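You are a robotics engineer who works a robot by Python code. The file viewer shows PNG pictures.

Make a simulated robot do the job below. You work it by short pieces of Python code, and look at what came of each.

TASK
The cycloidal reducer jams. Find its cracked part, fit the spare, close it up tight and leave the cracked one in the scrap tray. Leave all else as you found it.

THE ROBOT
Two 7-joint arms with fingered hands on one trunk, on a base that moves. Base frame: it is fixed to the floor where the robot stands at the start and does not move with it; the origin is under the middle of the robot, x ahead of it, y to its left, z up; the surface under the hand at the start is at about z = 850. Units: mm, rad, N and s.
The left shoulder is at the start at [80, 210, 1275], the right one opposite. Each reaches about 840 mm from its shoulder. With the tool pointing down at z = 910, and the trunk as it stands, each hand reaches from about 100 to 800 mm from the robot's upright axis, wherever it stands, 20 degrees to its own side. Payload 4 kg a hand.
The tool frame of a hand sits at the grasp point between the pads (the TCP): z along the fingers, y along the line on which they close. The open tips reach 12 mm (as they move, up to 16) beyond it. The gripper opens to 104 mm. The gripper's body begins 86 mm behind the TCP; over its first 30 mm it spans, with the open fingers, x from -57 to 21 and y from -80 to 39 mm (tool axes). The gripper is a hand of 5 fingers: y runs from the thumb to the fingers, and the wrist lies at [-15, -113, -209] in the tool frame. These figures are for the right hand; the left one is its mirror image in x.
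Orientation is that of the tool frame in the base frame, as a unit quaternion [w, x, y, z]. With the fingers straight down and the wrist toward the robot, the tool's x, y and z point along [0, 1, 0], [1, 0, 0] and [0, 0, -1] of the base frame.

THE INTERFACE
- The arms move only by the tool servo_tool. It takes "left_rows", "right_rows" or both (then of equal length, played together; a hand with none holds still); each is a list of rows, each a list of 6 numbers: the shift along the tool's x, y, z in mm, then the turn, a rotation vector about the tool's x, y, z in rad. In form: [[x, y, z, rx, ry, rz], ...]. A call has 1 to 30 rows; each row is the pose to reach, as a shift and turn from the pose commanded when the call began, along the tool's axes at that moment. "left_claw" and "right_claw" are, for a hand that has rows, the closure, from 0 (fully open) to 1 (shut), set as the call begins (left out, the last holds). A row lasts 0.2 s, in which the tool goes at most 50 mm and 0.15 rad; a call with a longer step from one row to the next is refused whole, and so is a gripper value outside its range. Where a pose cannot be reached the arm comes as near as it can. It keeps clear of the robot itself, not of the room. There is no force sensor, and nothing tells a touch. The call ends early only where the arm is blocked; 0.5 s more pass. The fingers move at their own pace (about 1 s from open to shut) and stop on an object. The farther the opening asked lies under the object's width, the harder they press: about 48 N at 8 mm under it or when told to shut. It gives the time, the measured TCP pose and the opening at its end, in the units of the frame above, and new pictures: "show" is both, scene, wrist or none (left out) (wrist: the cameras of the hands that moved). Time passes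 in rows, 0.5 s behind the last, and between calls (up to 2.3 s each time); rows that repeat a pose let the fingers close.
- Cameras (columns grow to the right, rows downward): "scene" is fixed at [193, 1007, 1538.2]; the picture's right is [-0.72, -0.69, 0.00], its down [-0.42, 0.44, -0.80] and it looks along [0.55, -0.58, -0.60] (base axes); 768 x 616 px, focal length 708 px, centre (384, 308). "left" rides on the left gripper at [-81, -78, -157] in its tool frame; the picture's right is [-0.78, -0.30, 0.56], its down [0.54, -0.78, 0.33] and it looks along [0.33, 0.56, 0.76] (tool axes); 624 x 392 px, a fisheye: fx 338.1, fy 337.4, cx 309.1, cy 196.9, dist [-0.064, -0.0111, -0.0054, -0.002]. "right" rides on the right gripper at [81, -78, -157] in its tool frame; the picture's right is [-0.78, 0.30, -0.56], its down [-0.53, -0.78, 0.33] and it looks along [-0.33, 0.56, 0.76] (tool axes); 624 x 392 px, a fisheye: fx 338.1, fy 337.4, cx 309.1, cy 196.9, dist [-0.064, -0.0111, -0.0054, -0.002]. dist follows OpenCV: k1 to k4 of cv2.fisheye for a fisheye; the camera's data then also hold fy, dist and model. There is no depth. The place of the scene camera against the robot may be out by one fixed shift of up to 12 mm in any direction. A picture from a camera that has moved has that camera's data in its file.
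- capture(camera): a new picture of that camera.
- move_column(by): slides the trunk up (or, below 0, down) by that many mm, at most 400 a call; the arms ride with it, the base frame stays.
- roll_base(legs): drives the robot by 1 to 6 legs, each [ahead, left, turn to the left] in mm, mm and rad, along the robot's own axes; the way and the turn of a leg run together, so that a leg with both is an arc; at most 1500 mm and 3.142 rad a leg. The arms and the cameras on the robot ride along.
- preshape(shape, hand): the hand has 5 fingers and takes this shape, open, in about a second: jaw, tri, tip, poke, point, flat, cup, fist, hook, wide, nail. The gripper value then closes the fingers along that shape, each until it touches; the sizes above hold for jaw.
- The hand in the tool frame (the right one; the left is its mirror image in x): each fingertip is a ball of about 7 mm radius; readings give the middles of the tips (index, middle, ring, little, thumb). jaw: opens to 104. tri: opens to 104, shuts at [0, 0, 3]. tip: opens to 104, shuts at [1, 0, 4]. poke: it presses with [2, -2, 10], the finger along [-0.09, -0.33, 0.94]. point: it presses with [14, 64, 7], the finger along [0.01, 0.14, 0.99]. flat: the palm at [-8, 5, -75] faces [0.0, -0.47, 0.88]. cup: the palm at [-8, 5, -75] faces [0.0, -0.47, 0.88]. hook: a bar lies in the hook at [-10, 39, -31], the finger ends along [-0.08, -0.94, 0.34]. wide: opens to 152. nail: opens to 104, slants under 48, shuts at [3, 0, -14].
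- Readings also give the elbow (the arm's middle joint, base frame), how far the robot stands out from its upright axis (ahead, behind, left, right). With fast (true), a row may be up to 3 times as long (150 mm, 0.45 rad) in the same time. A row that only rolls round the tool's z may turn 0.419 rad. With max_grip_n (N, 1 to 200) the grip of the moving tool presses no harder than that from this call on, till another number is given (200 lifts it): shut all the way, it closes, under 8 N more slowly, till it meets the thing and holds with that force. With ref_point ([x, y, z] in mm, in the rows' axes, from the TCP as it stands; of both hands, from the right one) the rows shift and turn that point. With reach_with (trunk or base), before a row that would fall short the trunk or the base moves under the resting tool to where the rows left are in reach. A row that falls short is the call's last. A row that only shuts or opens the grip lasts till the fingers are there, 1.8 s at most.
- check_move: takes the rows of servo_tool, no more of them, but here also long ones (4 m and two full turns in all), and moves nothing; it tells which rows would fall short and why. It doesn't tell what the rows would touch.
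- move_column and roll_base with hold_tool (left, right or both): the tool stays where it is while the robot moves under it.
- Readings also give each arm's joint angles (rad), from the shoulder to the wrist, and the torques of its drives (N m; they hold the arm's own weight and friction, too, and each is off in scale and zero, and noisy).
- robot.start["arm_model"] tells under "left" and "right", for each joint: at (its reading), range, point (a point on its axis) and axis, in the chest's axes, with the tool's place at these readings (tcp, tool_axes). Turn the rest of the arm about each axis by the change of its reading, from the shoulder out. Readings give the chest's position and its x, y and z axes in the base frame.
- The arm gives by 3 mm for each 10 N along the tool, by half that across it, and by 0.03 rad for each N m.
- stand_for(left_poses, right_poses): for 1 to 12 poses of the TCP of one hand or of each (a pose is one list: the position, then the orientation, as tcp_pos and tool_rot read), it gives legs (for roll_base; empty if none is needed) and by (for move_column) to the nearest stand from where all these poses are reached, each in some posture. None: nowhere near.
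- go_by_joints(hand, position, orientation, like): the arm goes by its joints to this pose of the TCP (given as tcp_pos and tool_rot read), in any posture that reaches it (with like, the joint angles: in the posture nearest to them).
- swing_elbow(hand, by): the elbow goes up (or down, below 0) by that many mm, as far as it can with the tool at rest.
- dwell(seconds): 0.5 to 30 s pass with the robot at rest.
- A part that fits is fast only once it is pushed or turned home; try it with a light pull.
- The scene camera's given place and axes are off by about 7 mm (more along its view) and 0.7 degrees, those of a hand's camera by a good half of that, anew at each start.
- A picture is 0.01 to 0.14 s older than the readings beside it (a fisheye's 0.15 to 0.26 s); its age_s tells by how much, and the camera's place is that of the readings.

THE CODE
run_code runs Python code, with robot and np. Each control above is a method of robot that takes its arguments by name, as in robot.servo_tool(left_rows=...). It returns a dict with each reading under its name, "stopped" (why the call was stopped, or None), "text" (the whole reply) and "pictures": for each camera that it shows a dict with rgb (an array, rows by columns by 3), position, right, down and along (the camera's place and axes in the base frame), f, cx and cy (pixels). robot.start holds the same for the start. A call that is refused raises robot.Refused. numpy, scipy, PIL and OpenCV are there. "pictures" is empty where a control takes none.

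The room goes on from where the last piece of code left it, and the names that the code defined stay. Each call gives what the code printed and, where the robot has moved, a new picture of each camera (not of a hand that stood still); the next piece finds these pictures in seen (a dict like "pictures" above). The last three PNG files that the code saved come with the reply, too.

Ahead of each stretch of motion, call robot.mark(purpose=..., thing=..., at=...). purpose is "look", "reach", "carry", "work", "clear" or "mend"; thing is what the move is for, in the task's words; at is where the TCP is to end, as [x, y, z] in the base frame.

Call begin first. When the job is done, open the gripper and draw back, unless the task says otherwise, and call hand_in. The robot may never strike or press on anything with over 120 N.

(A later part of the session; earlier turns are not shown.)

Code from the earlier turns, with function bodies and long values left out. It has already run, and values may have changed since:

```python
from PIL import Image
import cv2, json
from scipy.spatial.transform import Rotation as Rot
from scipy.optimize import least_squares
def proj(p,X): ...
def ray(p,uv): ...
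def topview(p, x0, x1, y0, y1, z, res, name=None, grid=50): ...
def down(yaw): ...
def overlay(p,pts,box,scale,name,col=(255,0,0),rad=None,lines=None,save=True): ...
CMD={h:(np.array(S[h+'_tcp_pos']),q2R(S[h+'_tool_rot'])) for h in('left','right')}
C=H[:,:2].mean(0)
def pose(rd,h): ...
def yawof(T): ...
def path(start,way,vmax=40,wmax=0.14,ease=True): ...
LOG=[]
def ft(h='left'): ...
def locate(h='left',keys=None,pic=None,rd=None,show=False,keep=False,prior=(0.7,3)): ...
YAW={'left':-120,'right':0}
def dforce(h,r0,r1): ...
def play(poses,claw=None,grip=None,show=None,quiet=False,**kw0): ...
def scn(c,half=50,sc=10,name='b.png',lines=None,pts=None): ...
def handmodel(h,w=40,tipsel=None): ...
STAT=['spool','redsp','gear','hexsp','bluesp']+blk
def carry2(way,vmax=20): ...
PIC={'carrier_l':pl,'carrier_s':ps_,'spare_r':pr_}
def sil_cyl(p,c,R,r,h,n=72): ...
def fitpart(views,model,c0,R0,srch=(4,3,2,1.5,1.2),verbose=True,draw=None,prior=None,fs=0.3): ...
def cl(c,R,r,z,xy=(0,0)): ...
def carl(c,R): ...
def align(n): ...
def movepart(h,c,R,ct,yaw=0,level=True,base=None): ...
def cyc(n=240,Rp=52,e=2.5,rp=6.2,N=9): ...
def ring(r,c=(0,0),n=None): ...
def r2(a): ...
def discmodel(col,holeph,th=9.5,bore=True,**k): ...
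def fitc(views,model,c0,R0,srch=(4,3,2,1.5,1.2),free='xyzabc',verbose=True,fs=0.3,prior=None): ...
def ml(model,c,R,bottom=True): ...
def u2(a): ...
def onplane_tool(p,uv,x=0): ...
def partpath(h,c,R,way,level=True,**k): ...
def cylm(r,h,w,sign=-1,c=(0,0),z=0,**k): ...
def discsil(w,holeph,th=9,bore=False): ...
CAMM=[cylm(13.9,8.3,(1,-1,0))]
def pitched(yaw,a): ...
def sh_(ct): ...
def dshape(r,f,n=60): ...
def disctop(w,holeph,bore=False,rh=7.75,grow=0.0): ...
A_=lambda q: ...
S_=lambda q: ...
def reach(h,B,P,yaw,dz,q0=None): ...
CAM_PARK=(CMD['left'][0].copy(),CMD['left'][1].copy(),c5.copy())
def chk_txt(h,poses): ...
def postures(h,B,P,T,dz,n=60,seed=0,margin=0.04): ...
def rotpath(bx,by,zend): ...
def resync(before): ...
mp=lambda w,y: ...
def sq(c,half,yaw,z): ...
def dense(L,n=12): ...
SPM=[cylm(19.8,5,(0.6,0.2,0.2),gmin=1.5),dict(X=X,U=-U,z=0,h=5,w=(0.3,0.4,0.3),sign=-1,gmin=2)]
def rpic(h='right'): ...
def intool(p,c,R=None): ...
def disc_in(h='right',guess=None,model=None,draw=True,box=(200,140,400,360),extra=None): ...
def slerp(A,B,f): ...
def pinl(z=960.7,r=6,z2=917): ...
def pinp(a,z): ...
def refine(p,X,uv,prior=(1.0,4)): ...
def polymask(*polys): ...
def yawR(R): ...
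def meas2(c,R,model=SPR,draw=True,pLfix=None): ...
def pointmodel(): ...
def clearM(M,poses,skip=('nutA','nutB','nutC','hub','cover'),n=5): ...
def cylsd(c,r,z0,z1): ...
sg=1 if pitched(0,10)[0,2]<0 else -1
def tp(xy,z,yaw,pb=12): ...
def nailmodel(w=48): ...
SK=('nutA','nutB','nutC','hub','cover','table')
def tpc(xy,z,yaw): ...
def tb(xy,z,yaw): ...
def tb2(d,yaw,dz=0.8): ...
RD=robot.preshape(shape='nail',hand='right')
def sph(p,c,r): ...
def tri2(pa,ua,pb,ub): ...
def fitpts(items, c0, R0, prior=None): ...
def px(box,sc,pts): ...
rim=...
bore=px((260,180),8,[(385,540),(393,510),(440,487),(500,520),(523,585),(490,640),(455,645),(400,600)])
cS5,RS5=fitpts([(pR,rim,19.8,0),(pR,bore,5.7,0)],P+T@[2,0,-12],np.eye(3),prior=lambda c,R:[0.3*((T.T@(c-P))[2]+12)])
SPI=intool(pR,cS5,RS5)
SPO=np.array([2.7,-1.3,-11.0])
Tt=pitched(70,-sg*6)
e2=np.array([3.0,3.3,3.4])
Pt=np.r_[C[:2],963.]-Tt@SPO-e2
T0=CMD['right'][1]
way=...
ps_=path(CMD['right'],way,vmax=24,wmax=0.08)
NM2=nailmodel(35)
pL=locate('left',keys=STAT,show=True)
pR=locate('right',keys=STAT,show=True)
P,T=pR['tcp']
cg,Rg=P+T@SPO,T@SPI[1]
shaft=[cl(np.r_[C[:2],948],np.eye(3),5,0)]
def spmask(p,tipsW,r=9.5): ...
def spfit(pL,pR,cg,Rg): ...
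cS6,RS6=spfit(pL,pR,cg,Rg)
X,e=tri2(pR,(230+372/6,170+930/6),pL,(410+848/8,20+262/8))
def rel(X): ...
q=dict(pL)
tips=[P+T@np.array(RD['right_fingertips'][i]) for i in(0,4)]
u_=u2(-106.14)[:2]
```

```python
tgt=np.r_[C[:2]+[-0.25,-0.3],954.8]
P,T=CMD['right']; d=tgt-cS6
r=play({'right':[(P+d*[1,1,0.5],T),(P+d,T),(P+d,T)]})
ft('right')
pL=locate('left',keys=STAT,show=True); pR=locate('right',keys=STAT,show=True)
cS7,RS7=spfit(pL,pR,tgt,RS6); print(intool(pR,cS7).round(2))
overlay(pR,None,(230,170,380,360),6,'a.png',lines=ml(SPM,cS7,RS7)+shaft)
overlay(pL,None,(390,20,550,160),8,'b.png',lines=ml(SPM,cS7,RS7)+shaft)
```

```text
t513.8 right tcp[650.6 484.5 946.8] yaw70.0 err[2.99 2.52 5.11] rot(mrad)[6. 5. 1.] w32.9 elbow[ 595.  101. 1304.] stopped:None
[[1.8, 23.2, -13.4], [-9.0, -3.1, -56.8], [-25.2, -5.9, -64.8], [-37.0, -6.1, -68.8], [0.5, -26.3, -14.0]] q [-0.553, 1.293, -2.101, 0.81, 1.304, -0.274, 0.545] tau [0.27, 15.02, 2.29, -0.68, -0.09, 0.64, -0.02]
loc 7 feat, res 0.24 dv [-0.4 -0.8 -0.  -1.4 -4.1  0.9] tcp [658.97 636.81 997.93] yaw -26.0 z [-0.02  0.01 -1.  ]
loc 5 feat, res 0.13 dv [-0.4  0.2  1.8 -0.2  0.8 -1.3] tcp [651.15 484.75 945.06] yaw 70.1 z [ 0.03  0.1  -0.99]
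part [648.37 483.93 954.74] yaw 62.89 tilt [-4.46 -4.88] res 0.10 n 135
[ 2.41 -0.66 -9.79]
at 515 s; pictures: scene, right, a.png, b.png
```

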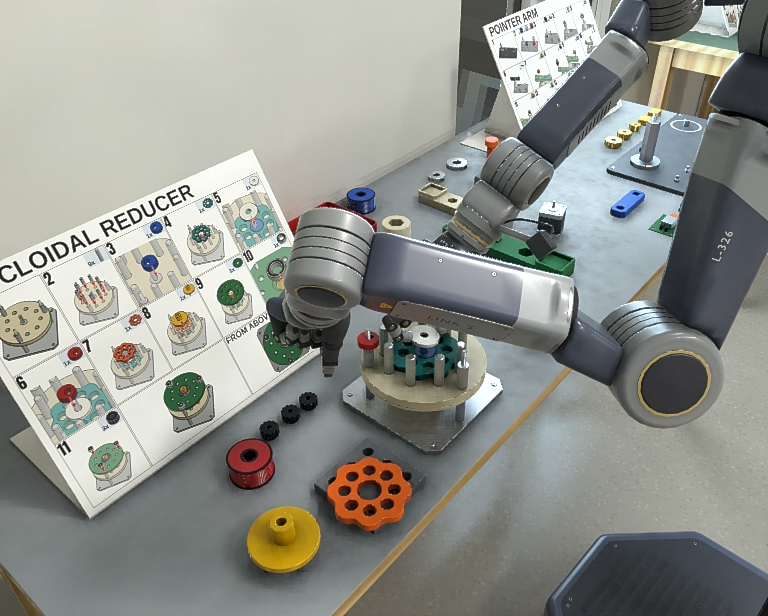

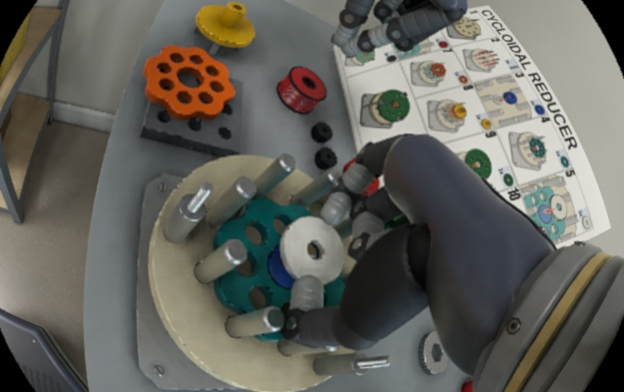

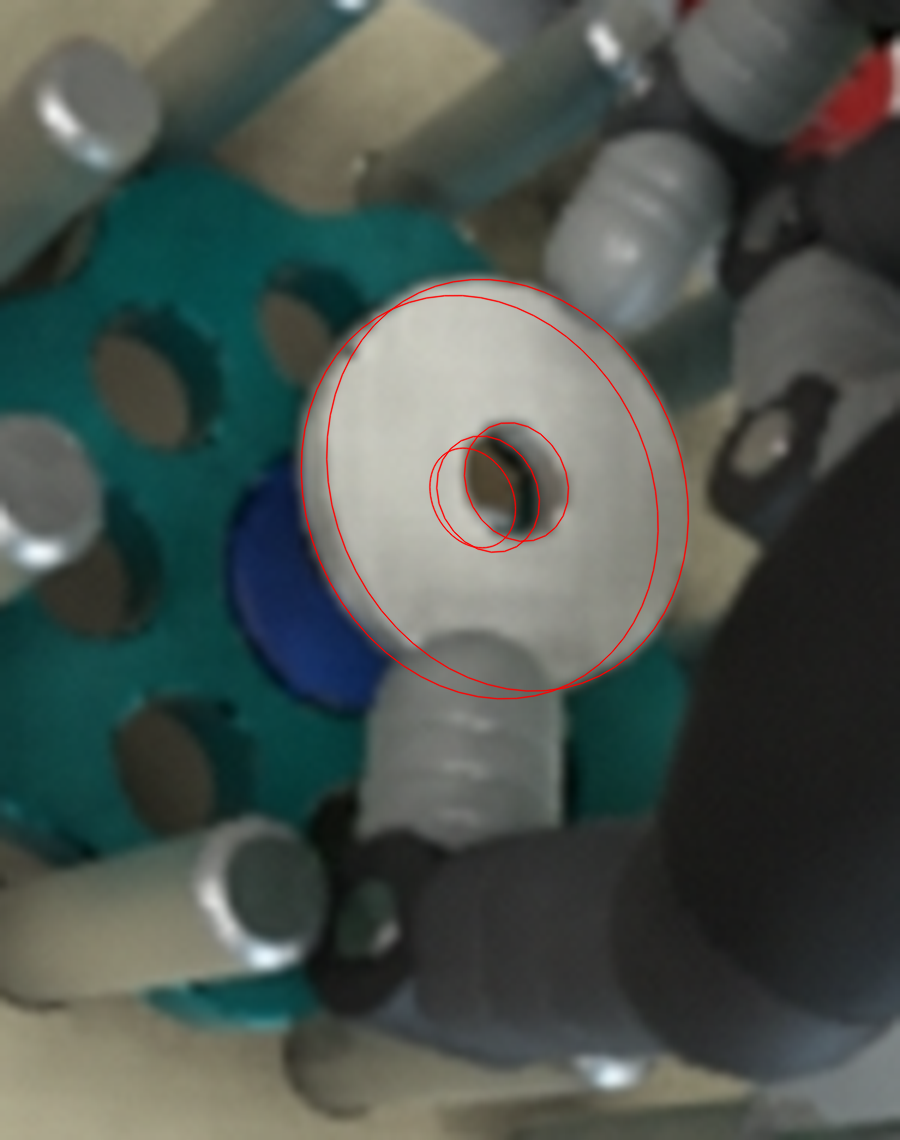

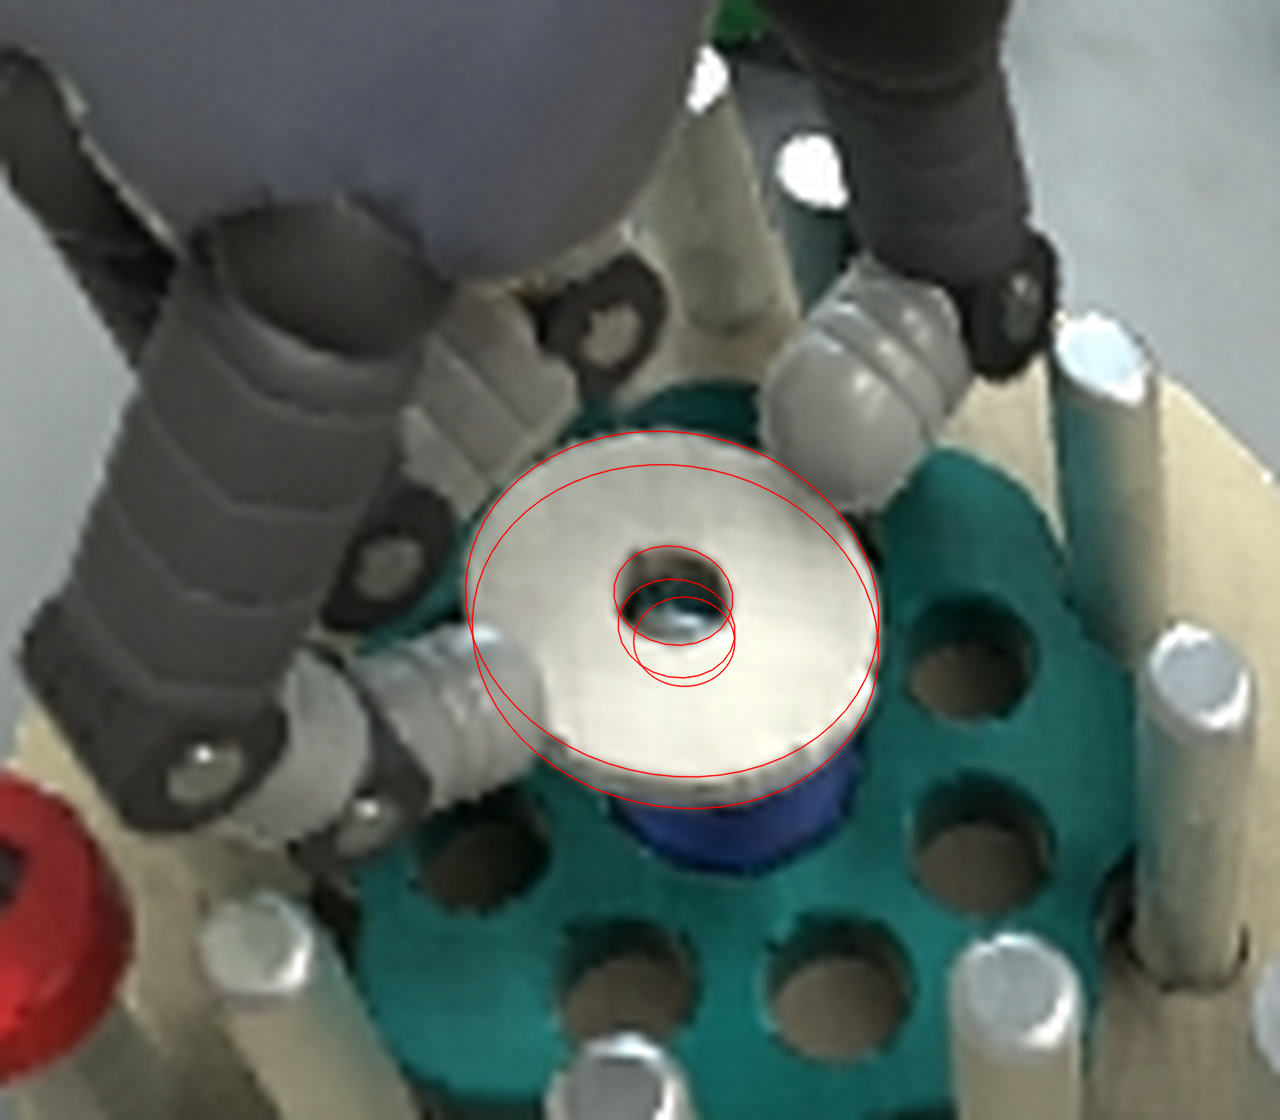

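```python
P,T=CMD['right']; r0=RD
r=play({'right':[(P+[-0.3,0.1,-z],T) for z in (2,4.2,6,6)]})
ft('right'); print(dforce('right',r0,r))
pL=locate('left',keys=STAT,show=True); pR=locate('right',keys=STAT,show=True)
cS7,RS7=spfit(pL,pR,cS7-[0,0,5.5],RS7); print(intool(pR,cS7).round(2))
overlay(pR,None,(230,170,380,360),6,'a.png')
overlay(pL,None,(390,20,550,160),8,'b.png')
```

```text
t518.3 right tcp[650.7 485.2 938.8] yaw70.2 err[3.39 3.12 3.11] rot(mrad)[2. 6. 3.] w32.7 elbow[ 591.  101. 1301.] stopped:None
[[1.8, 23.2, -13.4], [-9.0, -3.1, -56.8], [-25.2, -5.9, -64.8], [-37.0, -6.1, -68.8], [1.0, -25.4, -13.9]] q [-0.56, 1.278, -2.096, 0.789, 1.312, -0.267, 0.527] tau [1.06, 14.94, 2.83, -0.87, -0.05, 0.55, -0.03]
[-0.06 -1.35  1.44]
loc 7 feat, res 0.33 dv [-0.7 -0.7 -0.  -1.4 -3.  -0.2] tcp [658.75 636.63 997.96] yaw -26.0 z [-0.02  0.01 -1.  ]
loc 6 feat, res 0.28 dv [-0.2  0.3 -0.  -3.6  0.8  0.1] tcp [651.03 485.4  938.88] yaw 70.1 z [ 0.03  0.1  -0.99]
part [648.34 484.18 948.6 ] yaw 62.77 tilt [-3.8  -5.93] res 0.13 n 128
[ 2.18 -1.   -9.87]
at 520 s; pictures: scene, right, a.png, b.png
```

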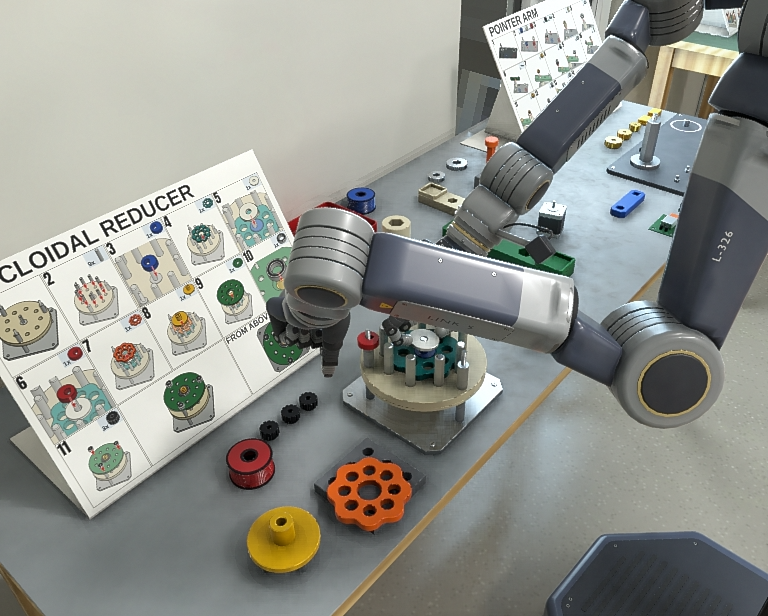

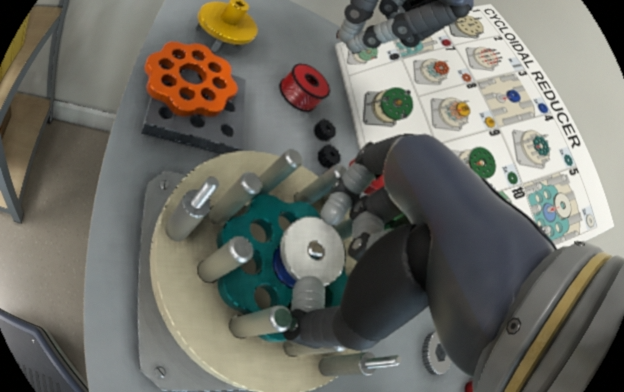

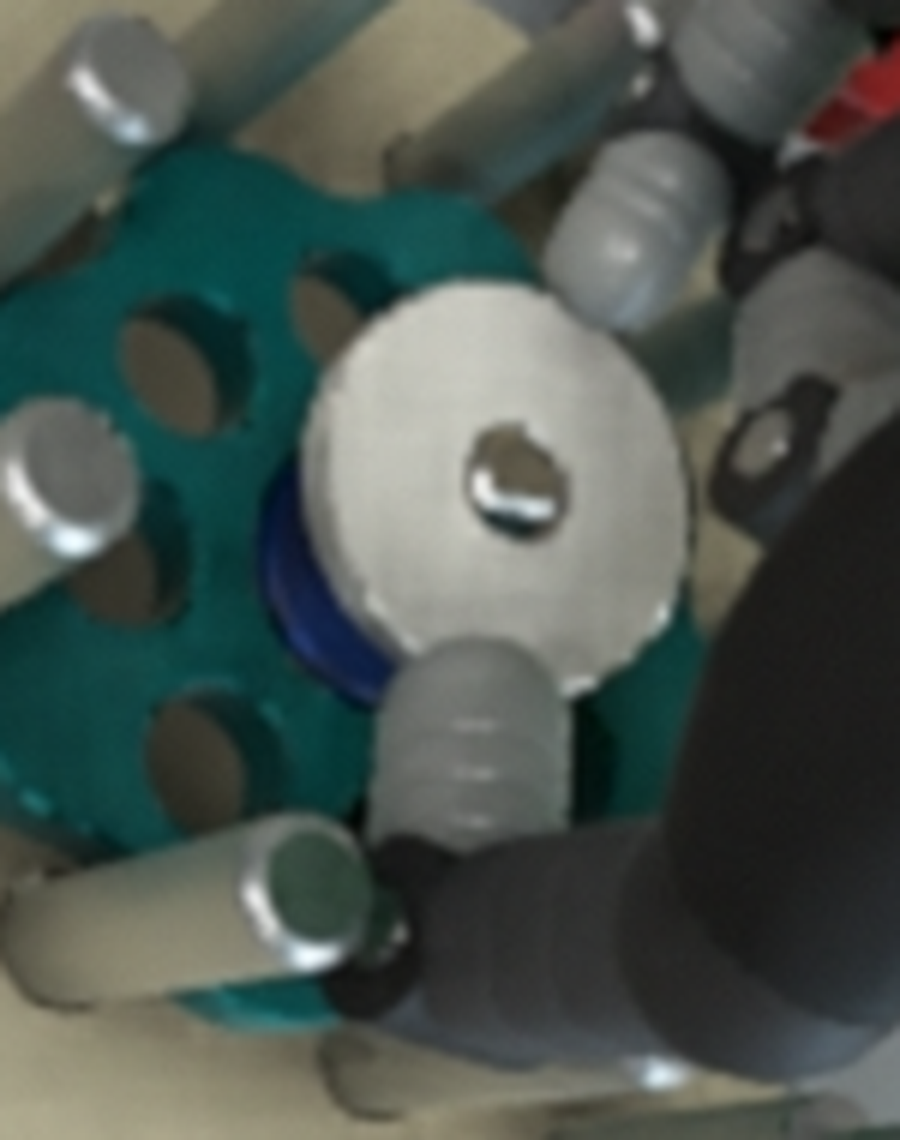

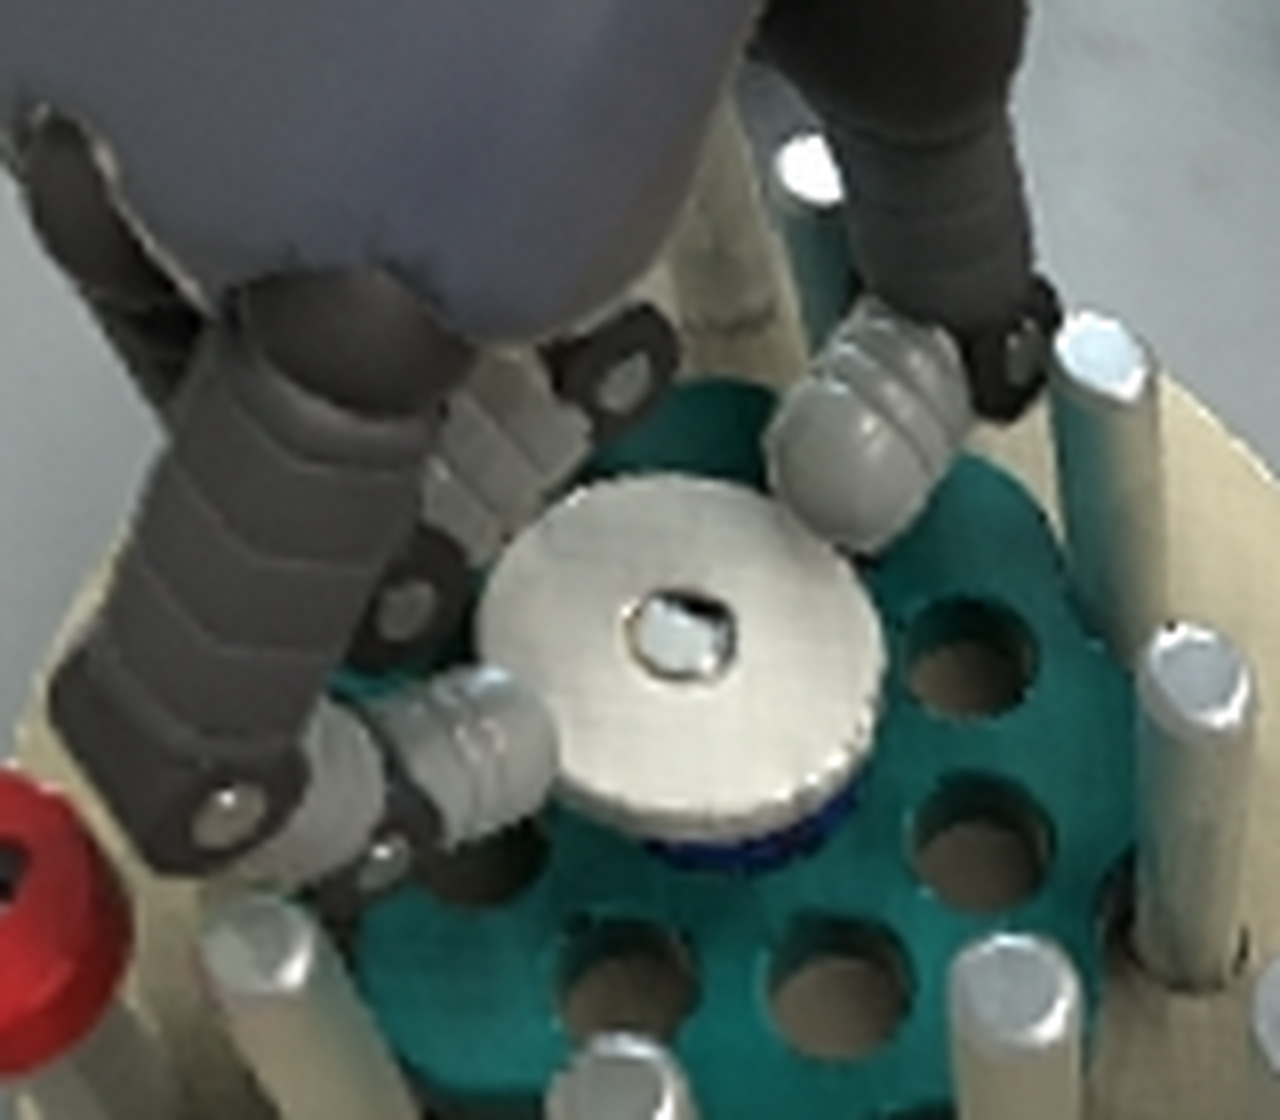

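```python
P,T=CMD['right']; yv=np.r_[u2(70)[:2],0]
robot.mark(purpose='clear',thing='spacer',at=[650.0,484.0,990.0])
r=play({'right':[(P-0.5*yv,T),(P-1.2*yv,T),(P-1.3*yv+[0,0,0.5],T)]},claw=0.585)
ft('right')
pL=locate('left',keys=STAT); pR=locate('right',keys=STAT)
L=ml(SPM,np.r_[C[:2],932],np.eye(3))
overlay(pR,None,(230,170,380,360),6,'a.png',lines=L)
overlay(pL,None,(390,20,550,160),8,'b.png',lines=L)
```

```text
t521.8 right tcp[650.2 483.7 940.9] yaw70.3 err[3.33 2.85 4.71] rot(mrad)[6. 5. 5.] w42.0 elbow[ 595.   99. 1307.] stopped:None
[[2.6, 28.5, -14.1], [-8.9, -4.0, -49.8], [-25.4, -6.1, -57.9], [-36.4, -7.0, -65.2], [0.1, -28.8, -14.1]] q [-0.557, 1.281, -2.1, 0.801, 1.292, -0.269, 0.55] tau [0.32, 14.42, 2.51, -0.53, 0.08, 0.62, -0.05]
at 523 s; pictures: scene, right, a.png, b.png
```

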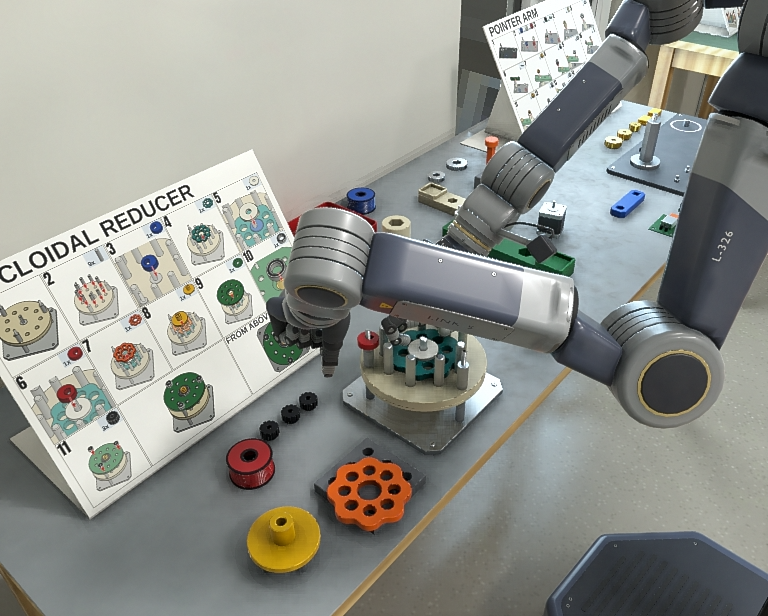

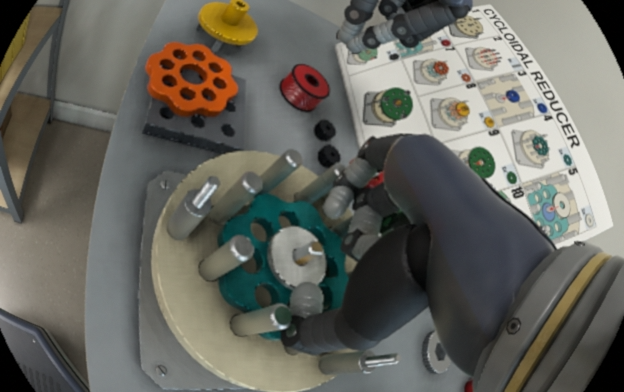

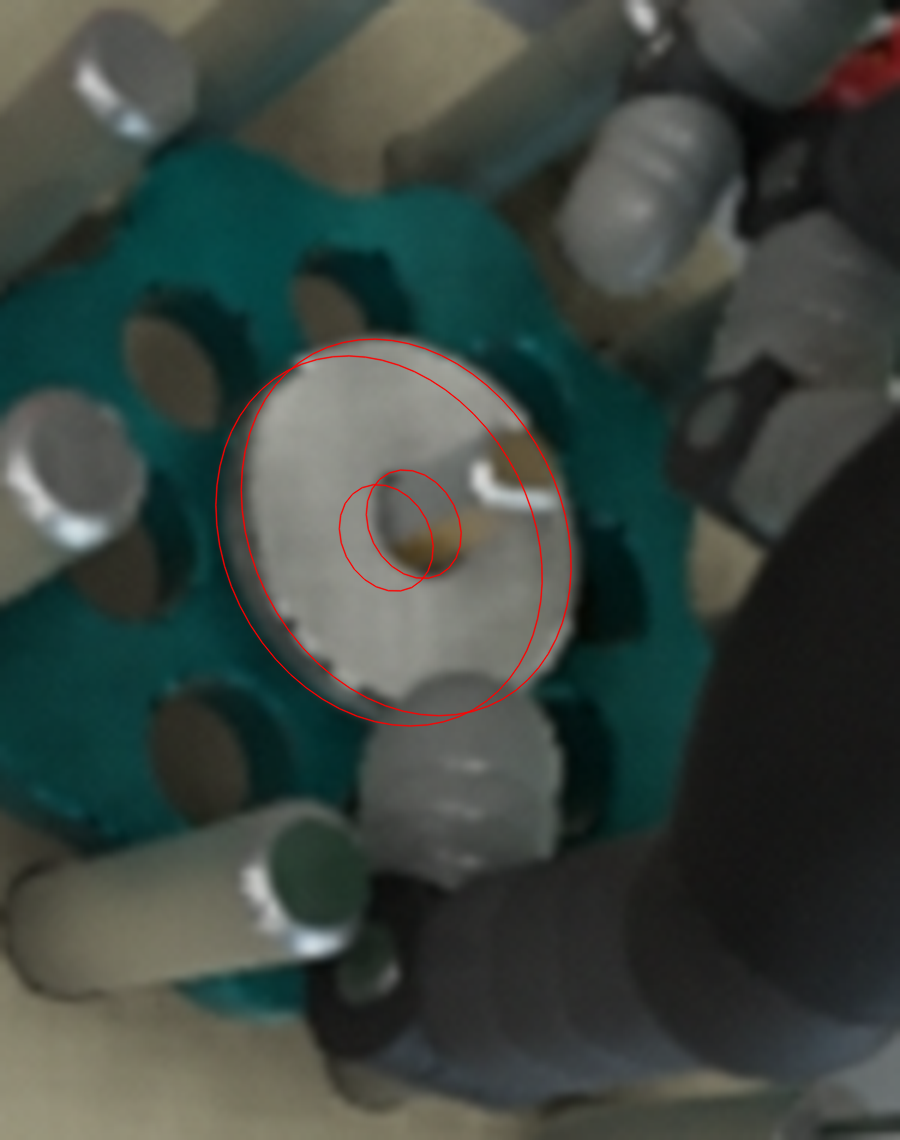

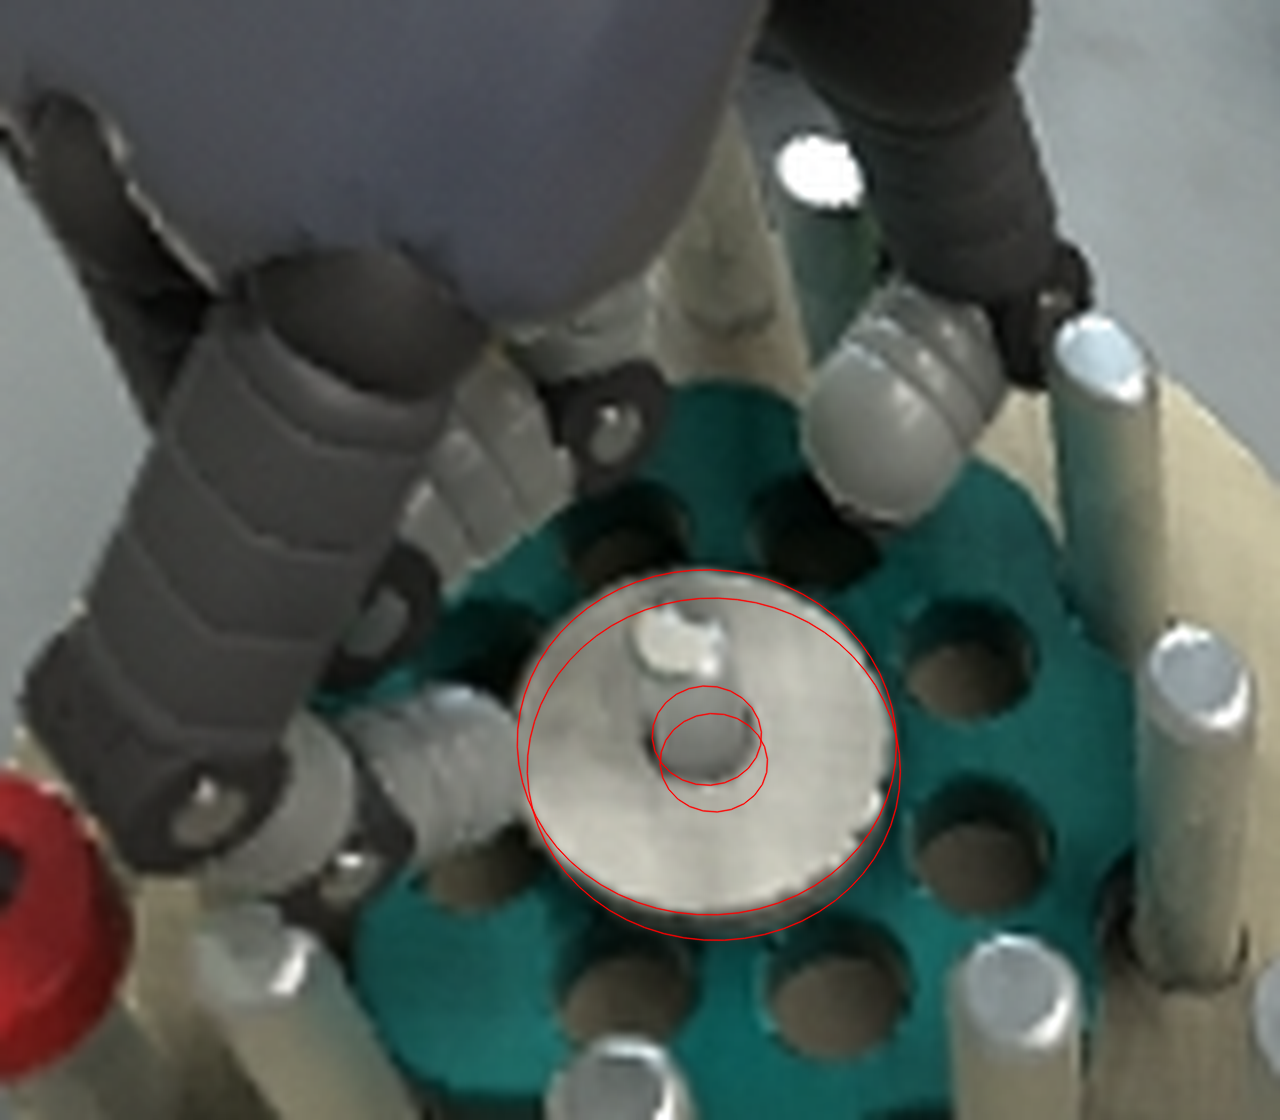

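```python
for nm in ['CAM_PARK','CAM_GRIP','CAM_IN']:
    v=globals()[nm]; print(nm,v if not isinstance(v,tuple) else [np.round(a,2).tolist() for a in v])
for i in range(128,143):
    h,(P,T),r=LOG[i]; Pm,Tm=pose(r,h)
    print(i,h,'t',r['t'],r[h+'_shape'],'w',r[h+'_width'],'cmd',P.round(1),'yaw %.1f'%yawof(T),T[:,2].round(3),'meas',Pm.round(1),np.array(r[h+'_fingertips'])[[0,4]].tolist())
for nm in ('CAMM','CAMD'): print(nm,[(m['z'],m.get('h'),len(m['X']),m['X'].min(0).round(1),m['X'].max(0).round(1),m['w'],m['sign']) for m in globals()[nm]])
overlay(pL,None,(355,105,420,170),14,'a.png')
p=PIC['cam_air_l']; overlay(p,None,(270,215,350,295),12,'b.png')
```

```text
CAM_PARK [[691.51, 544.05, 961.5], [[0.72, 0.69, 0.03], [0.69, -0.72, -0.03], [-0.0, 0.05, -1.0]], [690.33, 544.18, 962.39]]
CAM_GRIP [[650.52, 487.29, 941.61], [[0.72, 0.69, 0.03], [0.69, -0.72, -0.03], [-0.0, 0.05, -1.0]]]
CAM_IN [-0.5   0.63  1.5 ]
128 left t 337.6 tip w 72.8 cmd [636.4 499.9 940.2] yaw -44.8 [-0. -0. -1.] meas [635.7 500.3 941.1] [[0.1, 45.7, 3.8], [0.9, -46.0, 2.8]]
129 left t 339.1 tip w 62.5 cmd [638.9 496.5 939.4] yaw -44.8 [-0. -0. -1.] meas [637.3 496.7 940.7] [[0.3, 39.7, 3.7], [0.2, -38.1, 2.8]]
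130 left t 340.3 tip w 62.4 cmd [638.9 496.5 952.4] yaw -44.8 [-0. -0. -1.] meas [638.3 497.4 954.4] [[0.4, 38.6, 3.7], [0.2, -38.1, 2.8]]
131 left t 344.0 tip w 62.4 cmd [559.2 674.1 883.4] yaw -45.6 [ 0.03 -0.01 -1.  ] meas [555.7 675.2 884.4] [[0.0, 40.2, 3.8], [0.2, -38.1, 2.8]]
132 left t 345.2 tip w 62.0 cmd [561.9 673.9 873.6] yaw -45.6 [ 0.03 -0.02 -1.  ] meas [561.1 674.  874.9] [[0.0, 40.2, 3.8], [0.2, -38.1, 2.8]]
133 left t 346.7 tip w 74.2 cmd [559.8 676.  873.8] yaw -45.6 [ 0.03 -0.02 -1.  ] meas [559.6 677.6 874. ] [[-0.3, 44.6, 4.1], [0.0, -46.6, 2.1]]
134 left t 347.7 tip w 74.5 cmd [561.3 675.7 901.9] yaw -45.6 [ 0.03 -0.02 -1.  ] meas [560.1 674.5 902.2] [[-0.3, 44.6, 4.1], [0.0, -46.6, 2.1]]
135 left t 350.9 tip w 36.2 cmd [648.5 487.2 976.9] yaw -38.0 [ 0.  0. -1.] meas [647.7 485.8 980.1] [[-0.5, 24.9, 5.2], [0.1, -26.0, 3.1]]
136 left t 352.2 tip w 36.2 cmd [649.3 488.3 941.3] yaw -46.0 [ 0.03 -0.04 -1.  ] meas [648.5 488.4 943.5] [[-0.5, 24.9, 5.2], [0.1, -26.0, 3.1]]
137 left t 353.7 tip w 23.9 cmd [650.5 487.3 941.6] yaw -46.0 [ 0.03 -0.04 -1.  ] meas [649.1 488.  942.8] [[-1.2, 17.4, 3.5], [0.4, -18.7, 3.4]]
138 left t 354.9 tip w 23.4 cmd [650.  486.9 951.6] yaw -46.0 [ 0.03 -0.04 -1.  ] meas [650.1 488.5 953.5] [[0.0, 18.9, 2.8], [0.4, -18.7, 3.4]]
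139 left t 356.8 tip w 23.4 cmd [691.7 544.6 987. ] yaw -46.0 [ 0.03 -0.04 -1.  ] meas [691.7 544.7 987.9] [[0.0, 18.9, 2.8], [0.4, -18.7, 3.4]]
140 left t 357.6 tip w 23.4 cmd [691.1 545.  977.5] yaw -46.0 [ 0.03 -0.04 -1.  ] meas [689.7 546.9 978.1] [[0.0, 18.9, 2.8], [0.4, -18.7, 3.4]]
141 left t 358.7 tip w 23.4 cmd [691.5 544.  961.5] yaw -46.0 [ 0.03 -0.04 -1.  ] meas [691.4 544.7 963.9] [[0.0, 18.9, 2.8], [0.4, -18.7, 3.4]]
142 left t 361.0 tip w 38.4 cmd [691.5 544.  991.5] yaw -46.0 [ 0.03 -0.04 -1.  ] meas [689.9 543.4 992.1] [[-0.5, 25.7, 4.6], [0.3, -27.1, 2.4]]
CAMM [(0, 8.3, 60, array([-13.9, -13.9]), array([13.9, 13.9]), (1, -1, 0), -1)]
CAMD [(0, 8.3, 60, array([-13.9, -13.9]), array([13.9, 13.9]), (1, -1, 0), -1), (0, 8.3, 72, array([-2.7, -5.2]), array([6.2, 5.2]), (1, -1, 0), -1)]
at 523 s; pictures: a.png, b.png
```

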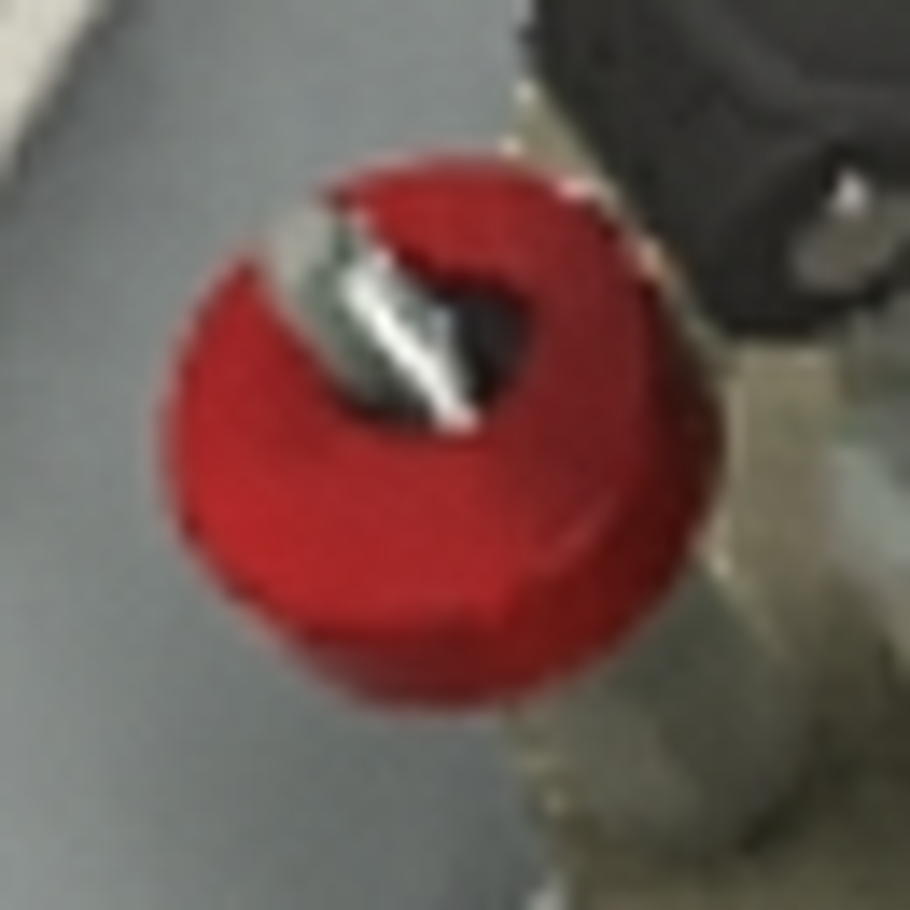

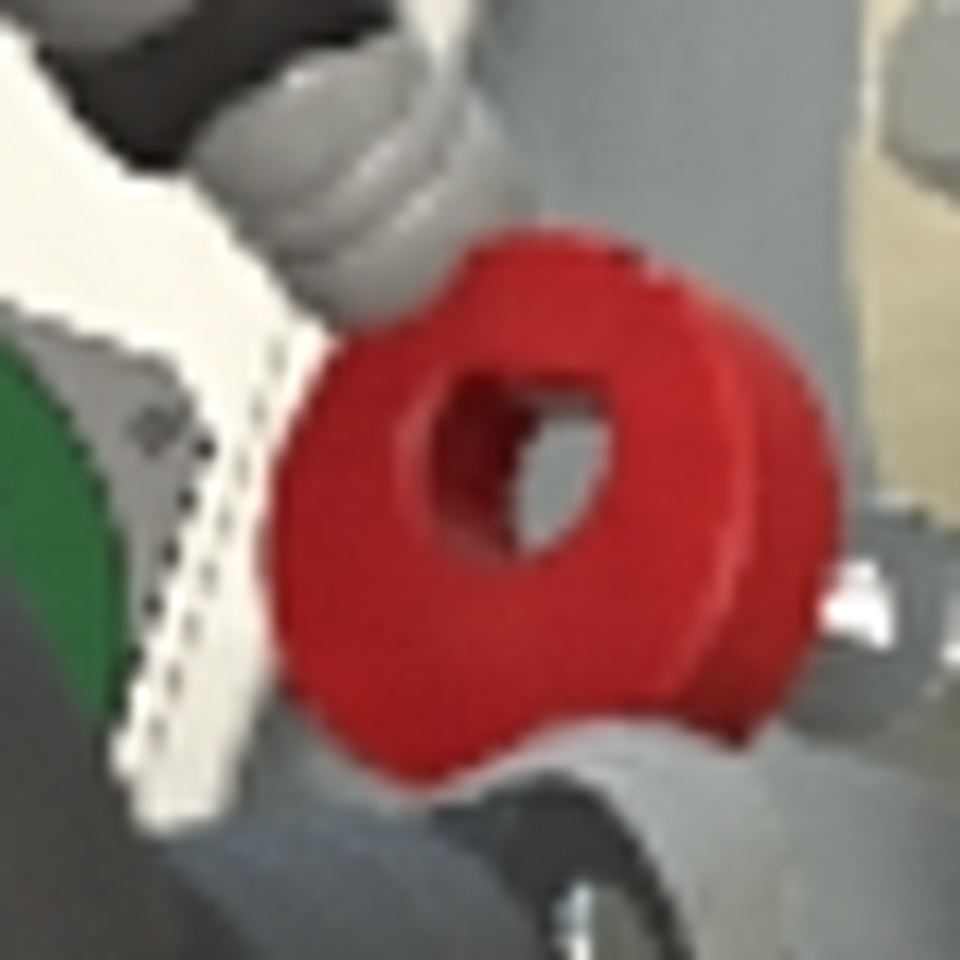

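```python
P,T=CMD['right']
pr_=[(P+[0,0,4],T),(P+[0,0,14],T),(P+[0,0,32],T)]
pr_+=path(pr_[-1],[(np.array([655,460,992.]),slerp(T,down(66),0.3)),(np.array([700,315,997.]),down(66))],vmax=35,ease=False)
Tc=np.array(CAM_PARK[1]); Ph=np.array([691.5,544.2,984.])
pl_=[CMD['left']]*4+path(CMD['left'],[(Ph+[-2,8,8],slerp(CMD['left'][1],Tc,0.9)),(Ph,Tc)],vmax=22,wmax=0.1)
pl_+=[pl_[-1]]
n=max(len(pl_),len(pr_)); pl2=pl_+[pl_[-1]]*(n-len(pl_)); pr2=pr_+[pr_[-1]]*(n-len(pr_))
Ml=handmodel('left',36); Mr=nailmodel(44)
def gapM(pl2,pr2,Ml,Mr): return [round(float((np.linalg.norm((a[0]+Ml[:,:3]@a[1].T)[:,None]-(b[0]+Mr[:,:3]@b[1].T)[None],axis=2)-Ml[:,3:4]-Mr[None,:,3]).min())) for a,b in zip(pl2,pr2)]
print(gapM(pl2,pr2,Ml,Mr))
print('later',gapM([(np.array([650,487,941.]),Tc),(np.array([637,498,940.]),down(-45)),(np.array([648,484,955.]),down(-20))],[pr_[-1]]*3,handmodel('left',70),Mr))
print(clearM(Mr,[(P+[3,3,4],T) for P,T in pr_[2:]],SK))
robot.mark(purpose='reach',thing='red cam',at=[690.5,544.0,963.0])
r=play({'left':pl2,'right':pr2},claw={'left':0.655})
YAW['left']=-46
ft('left')
pL=locate('left',keys=STAT,show=True); pR=locate('right',keys=STAT,show=True)
overlay(pL,None,(270,200,400,330),8,'a.png')
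Image.fromarray(pR['rgb']).resize((1248,784),Image.LANCZOS).save('b.png')
```

```text
[78, 76, 73, 86, 101, 107, 114, 120, 128, 120, 120]
later [73, 87, 80]
[('pins', (19.8, [1.0, -30.0, -13.0])), ('postB', (31.2, [2.0, 48.0, -25.0])), ('postA', (32.3, [1.0, -30.0, -13.0])), ('cream', (55.5, [1.0, -30.0, -13.0])), ('postC', (60.9, [1.0, -30.0, -13.0]))]
t526.2 left tcp[689.3 541.  987.7] yaw-45.9 err[-2.2 -3.2  3.7] rot(mrad)[5. 2. 1.] w32.4 elbow[ 358.  501. 1105.] stopped:None
t526.2 right tcp[701.6 317.3 999.3] yaw66.0 err[1.6 2.3 2.3] rot(mrad)[ 2.  8. -0.] w42.0 elbow[ 638.  -42. 1381.] stopped:None
[[0.4, 24.8, 4.0], [9.1, -3.9, -46.2], [24.7, -5.8, -56.2], [36.5, -8.1, -62.4], [0.6, -26.2, 2.6]] q [1.258, 0.473, -0.728, 1.449, 0.979, -1.593, -1.23] tau [-0.32, 11.97, 1.44, 5.92, 1.08, 0.32, 0.1]
loc 4 feat, res 0.11 dv [ 0.2 -0.2  0.4  2.6  0.9 -1.2] tcp [689.35 541.28 987.26] yaw -45.9 z [ 0.03 -0.03 -1.  ]
loc 5 feat, res 0.56 dv [-0.6  1.1  0.1 -2.5  1.2 -0.5] tcp [702.61 318.06 999.15] yaw 66.0 z [-0.01  0.   -1.  ]
at 526 s; pictures: scene, right, left, a.png, b.png
```

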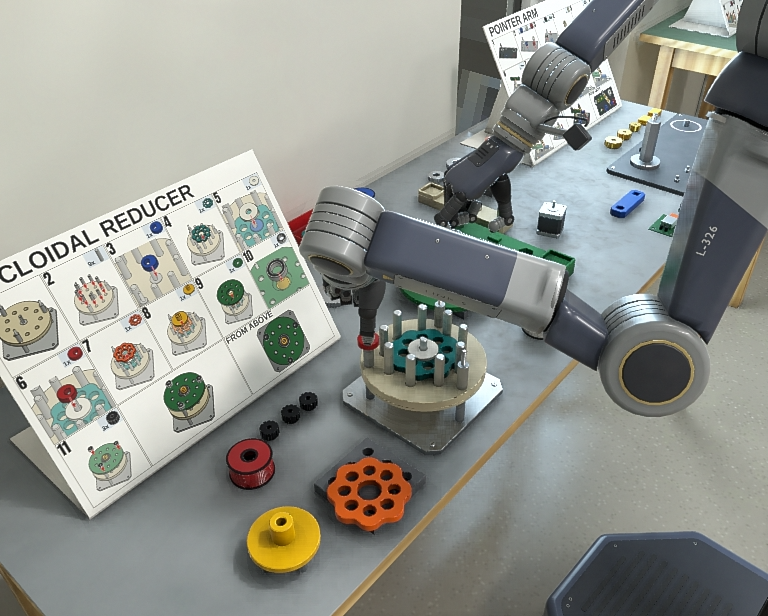

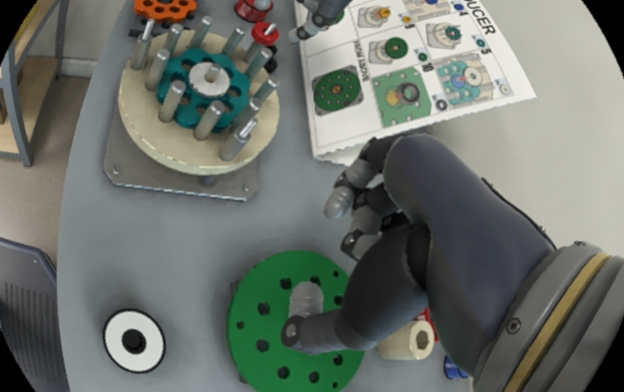

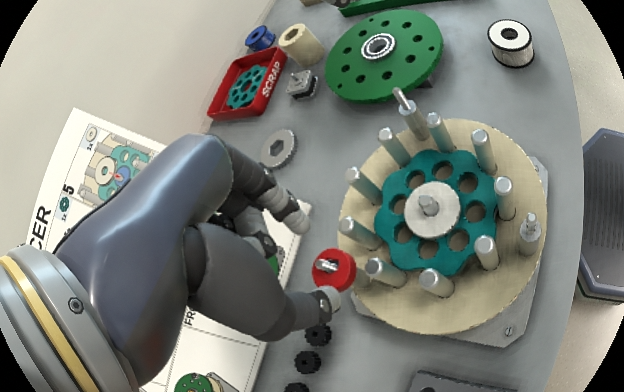

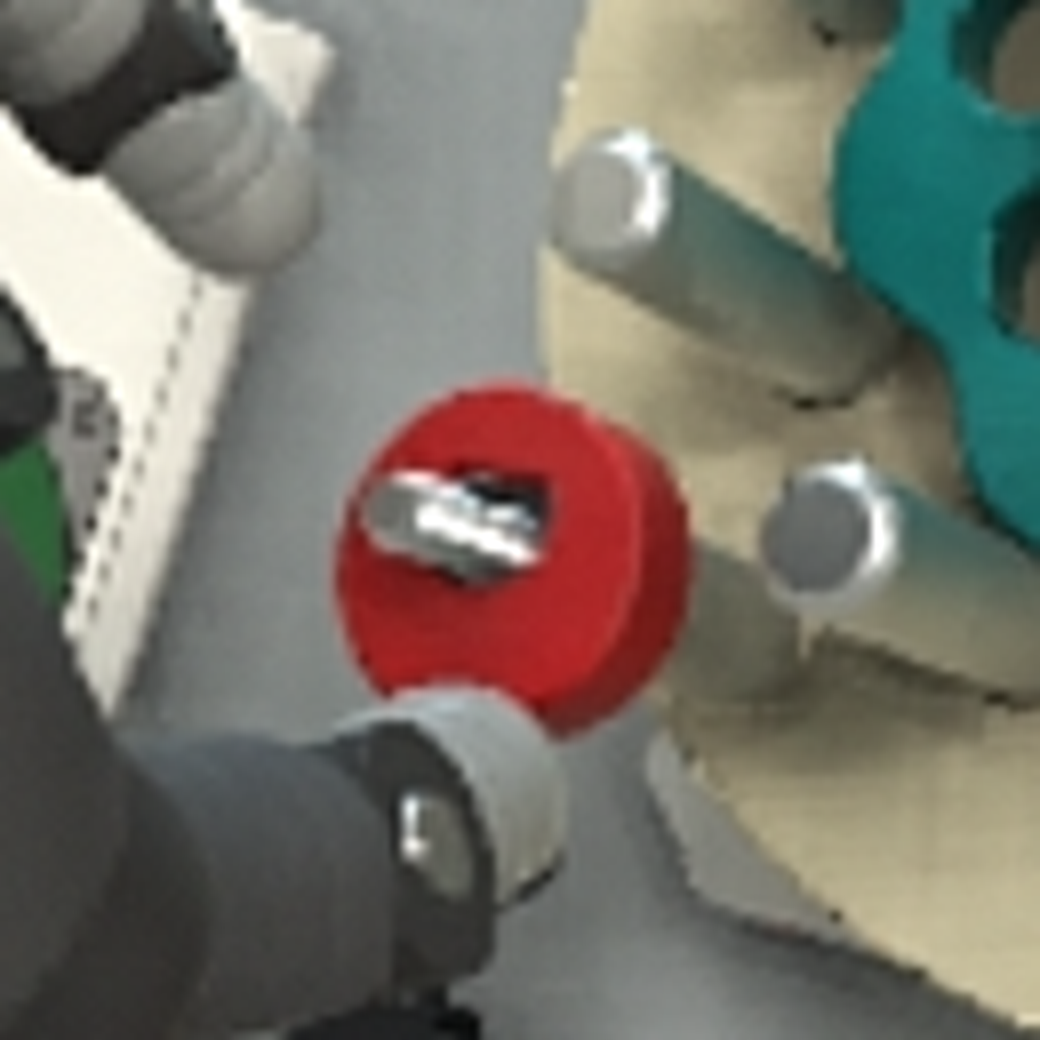

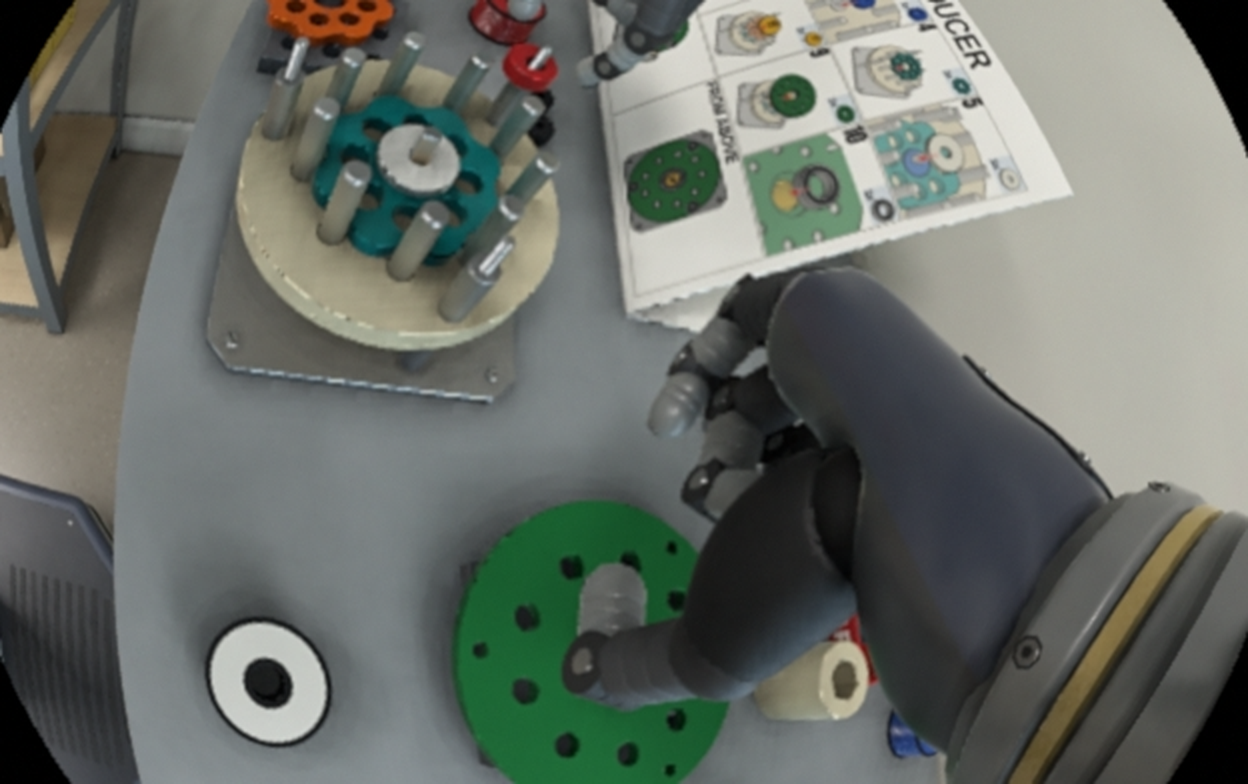

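```python
P,T=pL['tcp']; tips=[P+T@np.array(RD['left_fingertips'][i]) for i in(0,4)]
pL['mask']=spmask(pL,tips,11)
cC,RC=fitc([pL],CAMM,[690.3,544.2,961.5],np.eye(3),free='xy',srch=(3,2,1.5))
cC2,RC2=fitc([pL,pR],CAMM,cC,np.eye(3),free='xyzab',srch=(2,1.5))
pS=locate('left',keys=STAT); cS8,_=fitc([pS],SPM[:1],np.r_[C[:2],932],np.eye(3),free='xy',srch=(2,1.5))
def rect(p,c,half,res=0.04,gam=0.8,lines=()):
    im=topview(p,c[0]-half,c[0]+half,c[1]-half,c[1]+half,c[2],res,grid=0); im=np.ascontiguousarray((255*(im/255.)**gam).astype(np.uint8))
    for L in lines:
        uv=np.c_[(c[1]+half-L[:,1])/res,(c[0]+half-L[:,0])/res]; cv2.polylines(im,[np.round(uv*16).astype(np.int32)],False,(0,255,0),1,cv2.LINE_AA,4)
    return im
def dshape(c,ang,r=5,f=3.6):
    a0=np.degrees(np.arccos(f/r)); a=np.radians(ang+np.linspace(a0,360-a0,40)); X=np.c_[c[0]+r*np.cos(a),c[1]+r*np.sin(a),np.full(40,c[2])]
    return np.vstack([X,X[:1]])
sh=np.r_[C[:2],948]
a=rect(pL,sh,9,lines=[dshape(sh,-86)]); b=rect(pR,sh,9,lines=[dshape(sh,-86)])
bc=cC+2.6*np.r_[u2(-84)[:2],0]
c=rect(pL,bc,9,lines=[dshape(bc,-84,5.2,3.7)])
Image.fromarray(np.hstack([a,b,c])).save('a.png')
```

```text
part [690.55 543.   961.5 ] yaw 0.00 tilt [0. 0.] res 0.12 n 50
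part [689.77 542.94 962.13] yaw -0.01 tilt [-1.97 -0.63] res 0.12 n 107
part [649.16 483.6  932.  ] yaw 0.00 tilt [0. 0.] res 0.27 n 62
at 526 s; pictures: a.png
```

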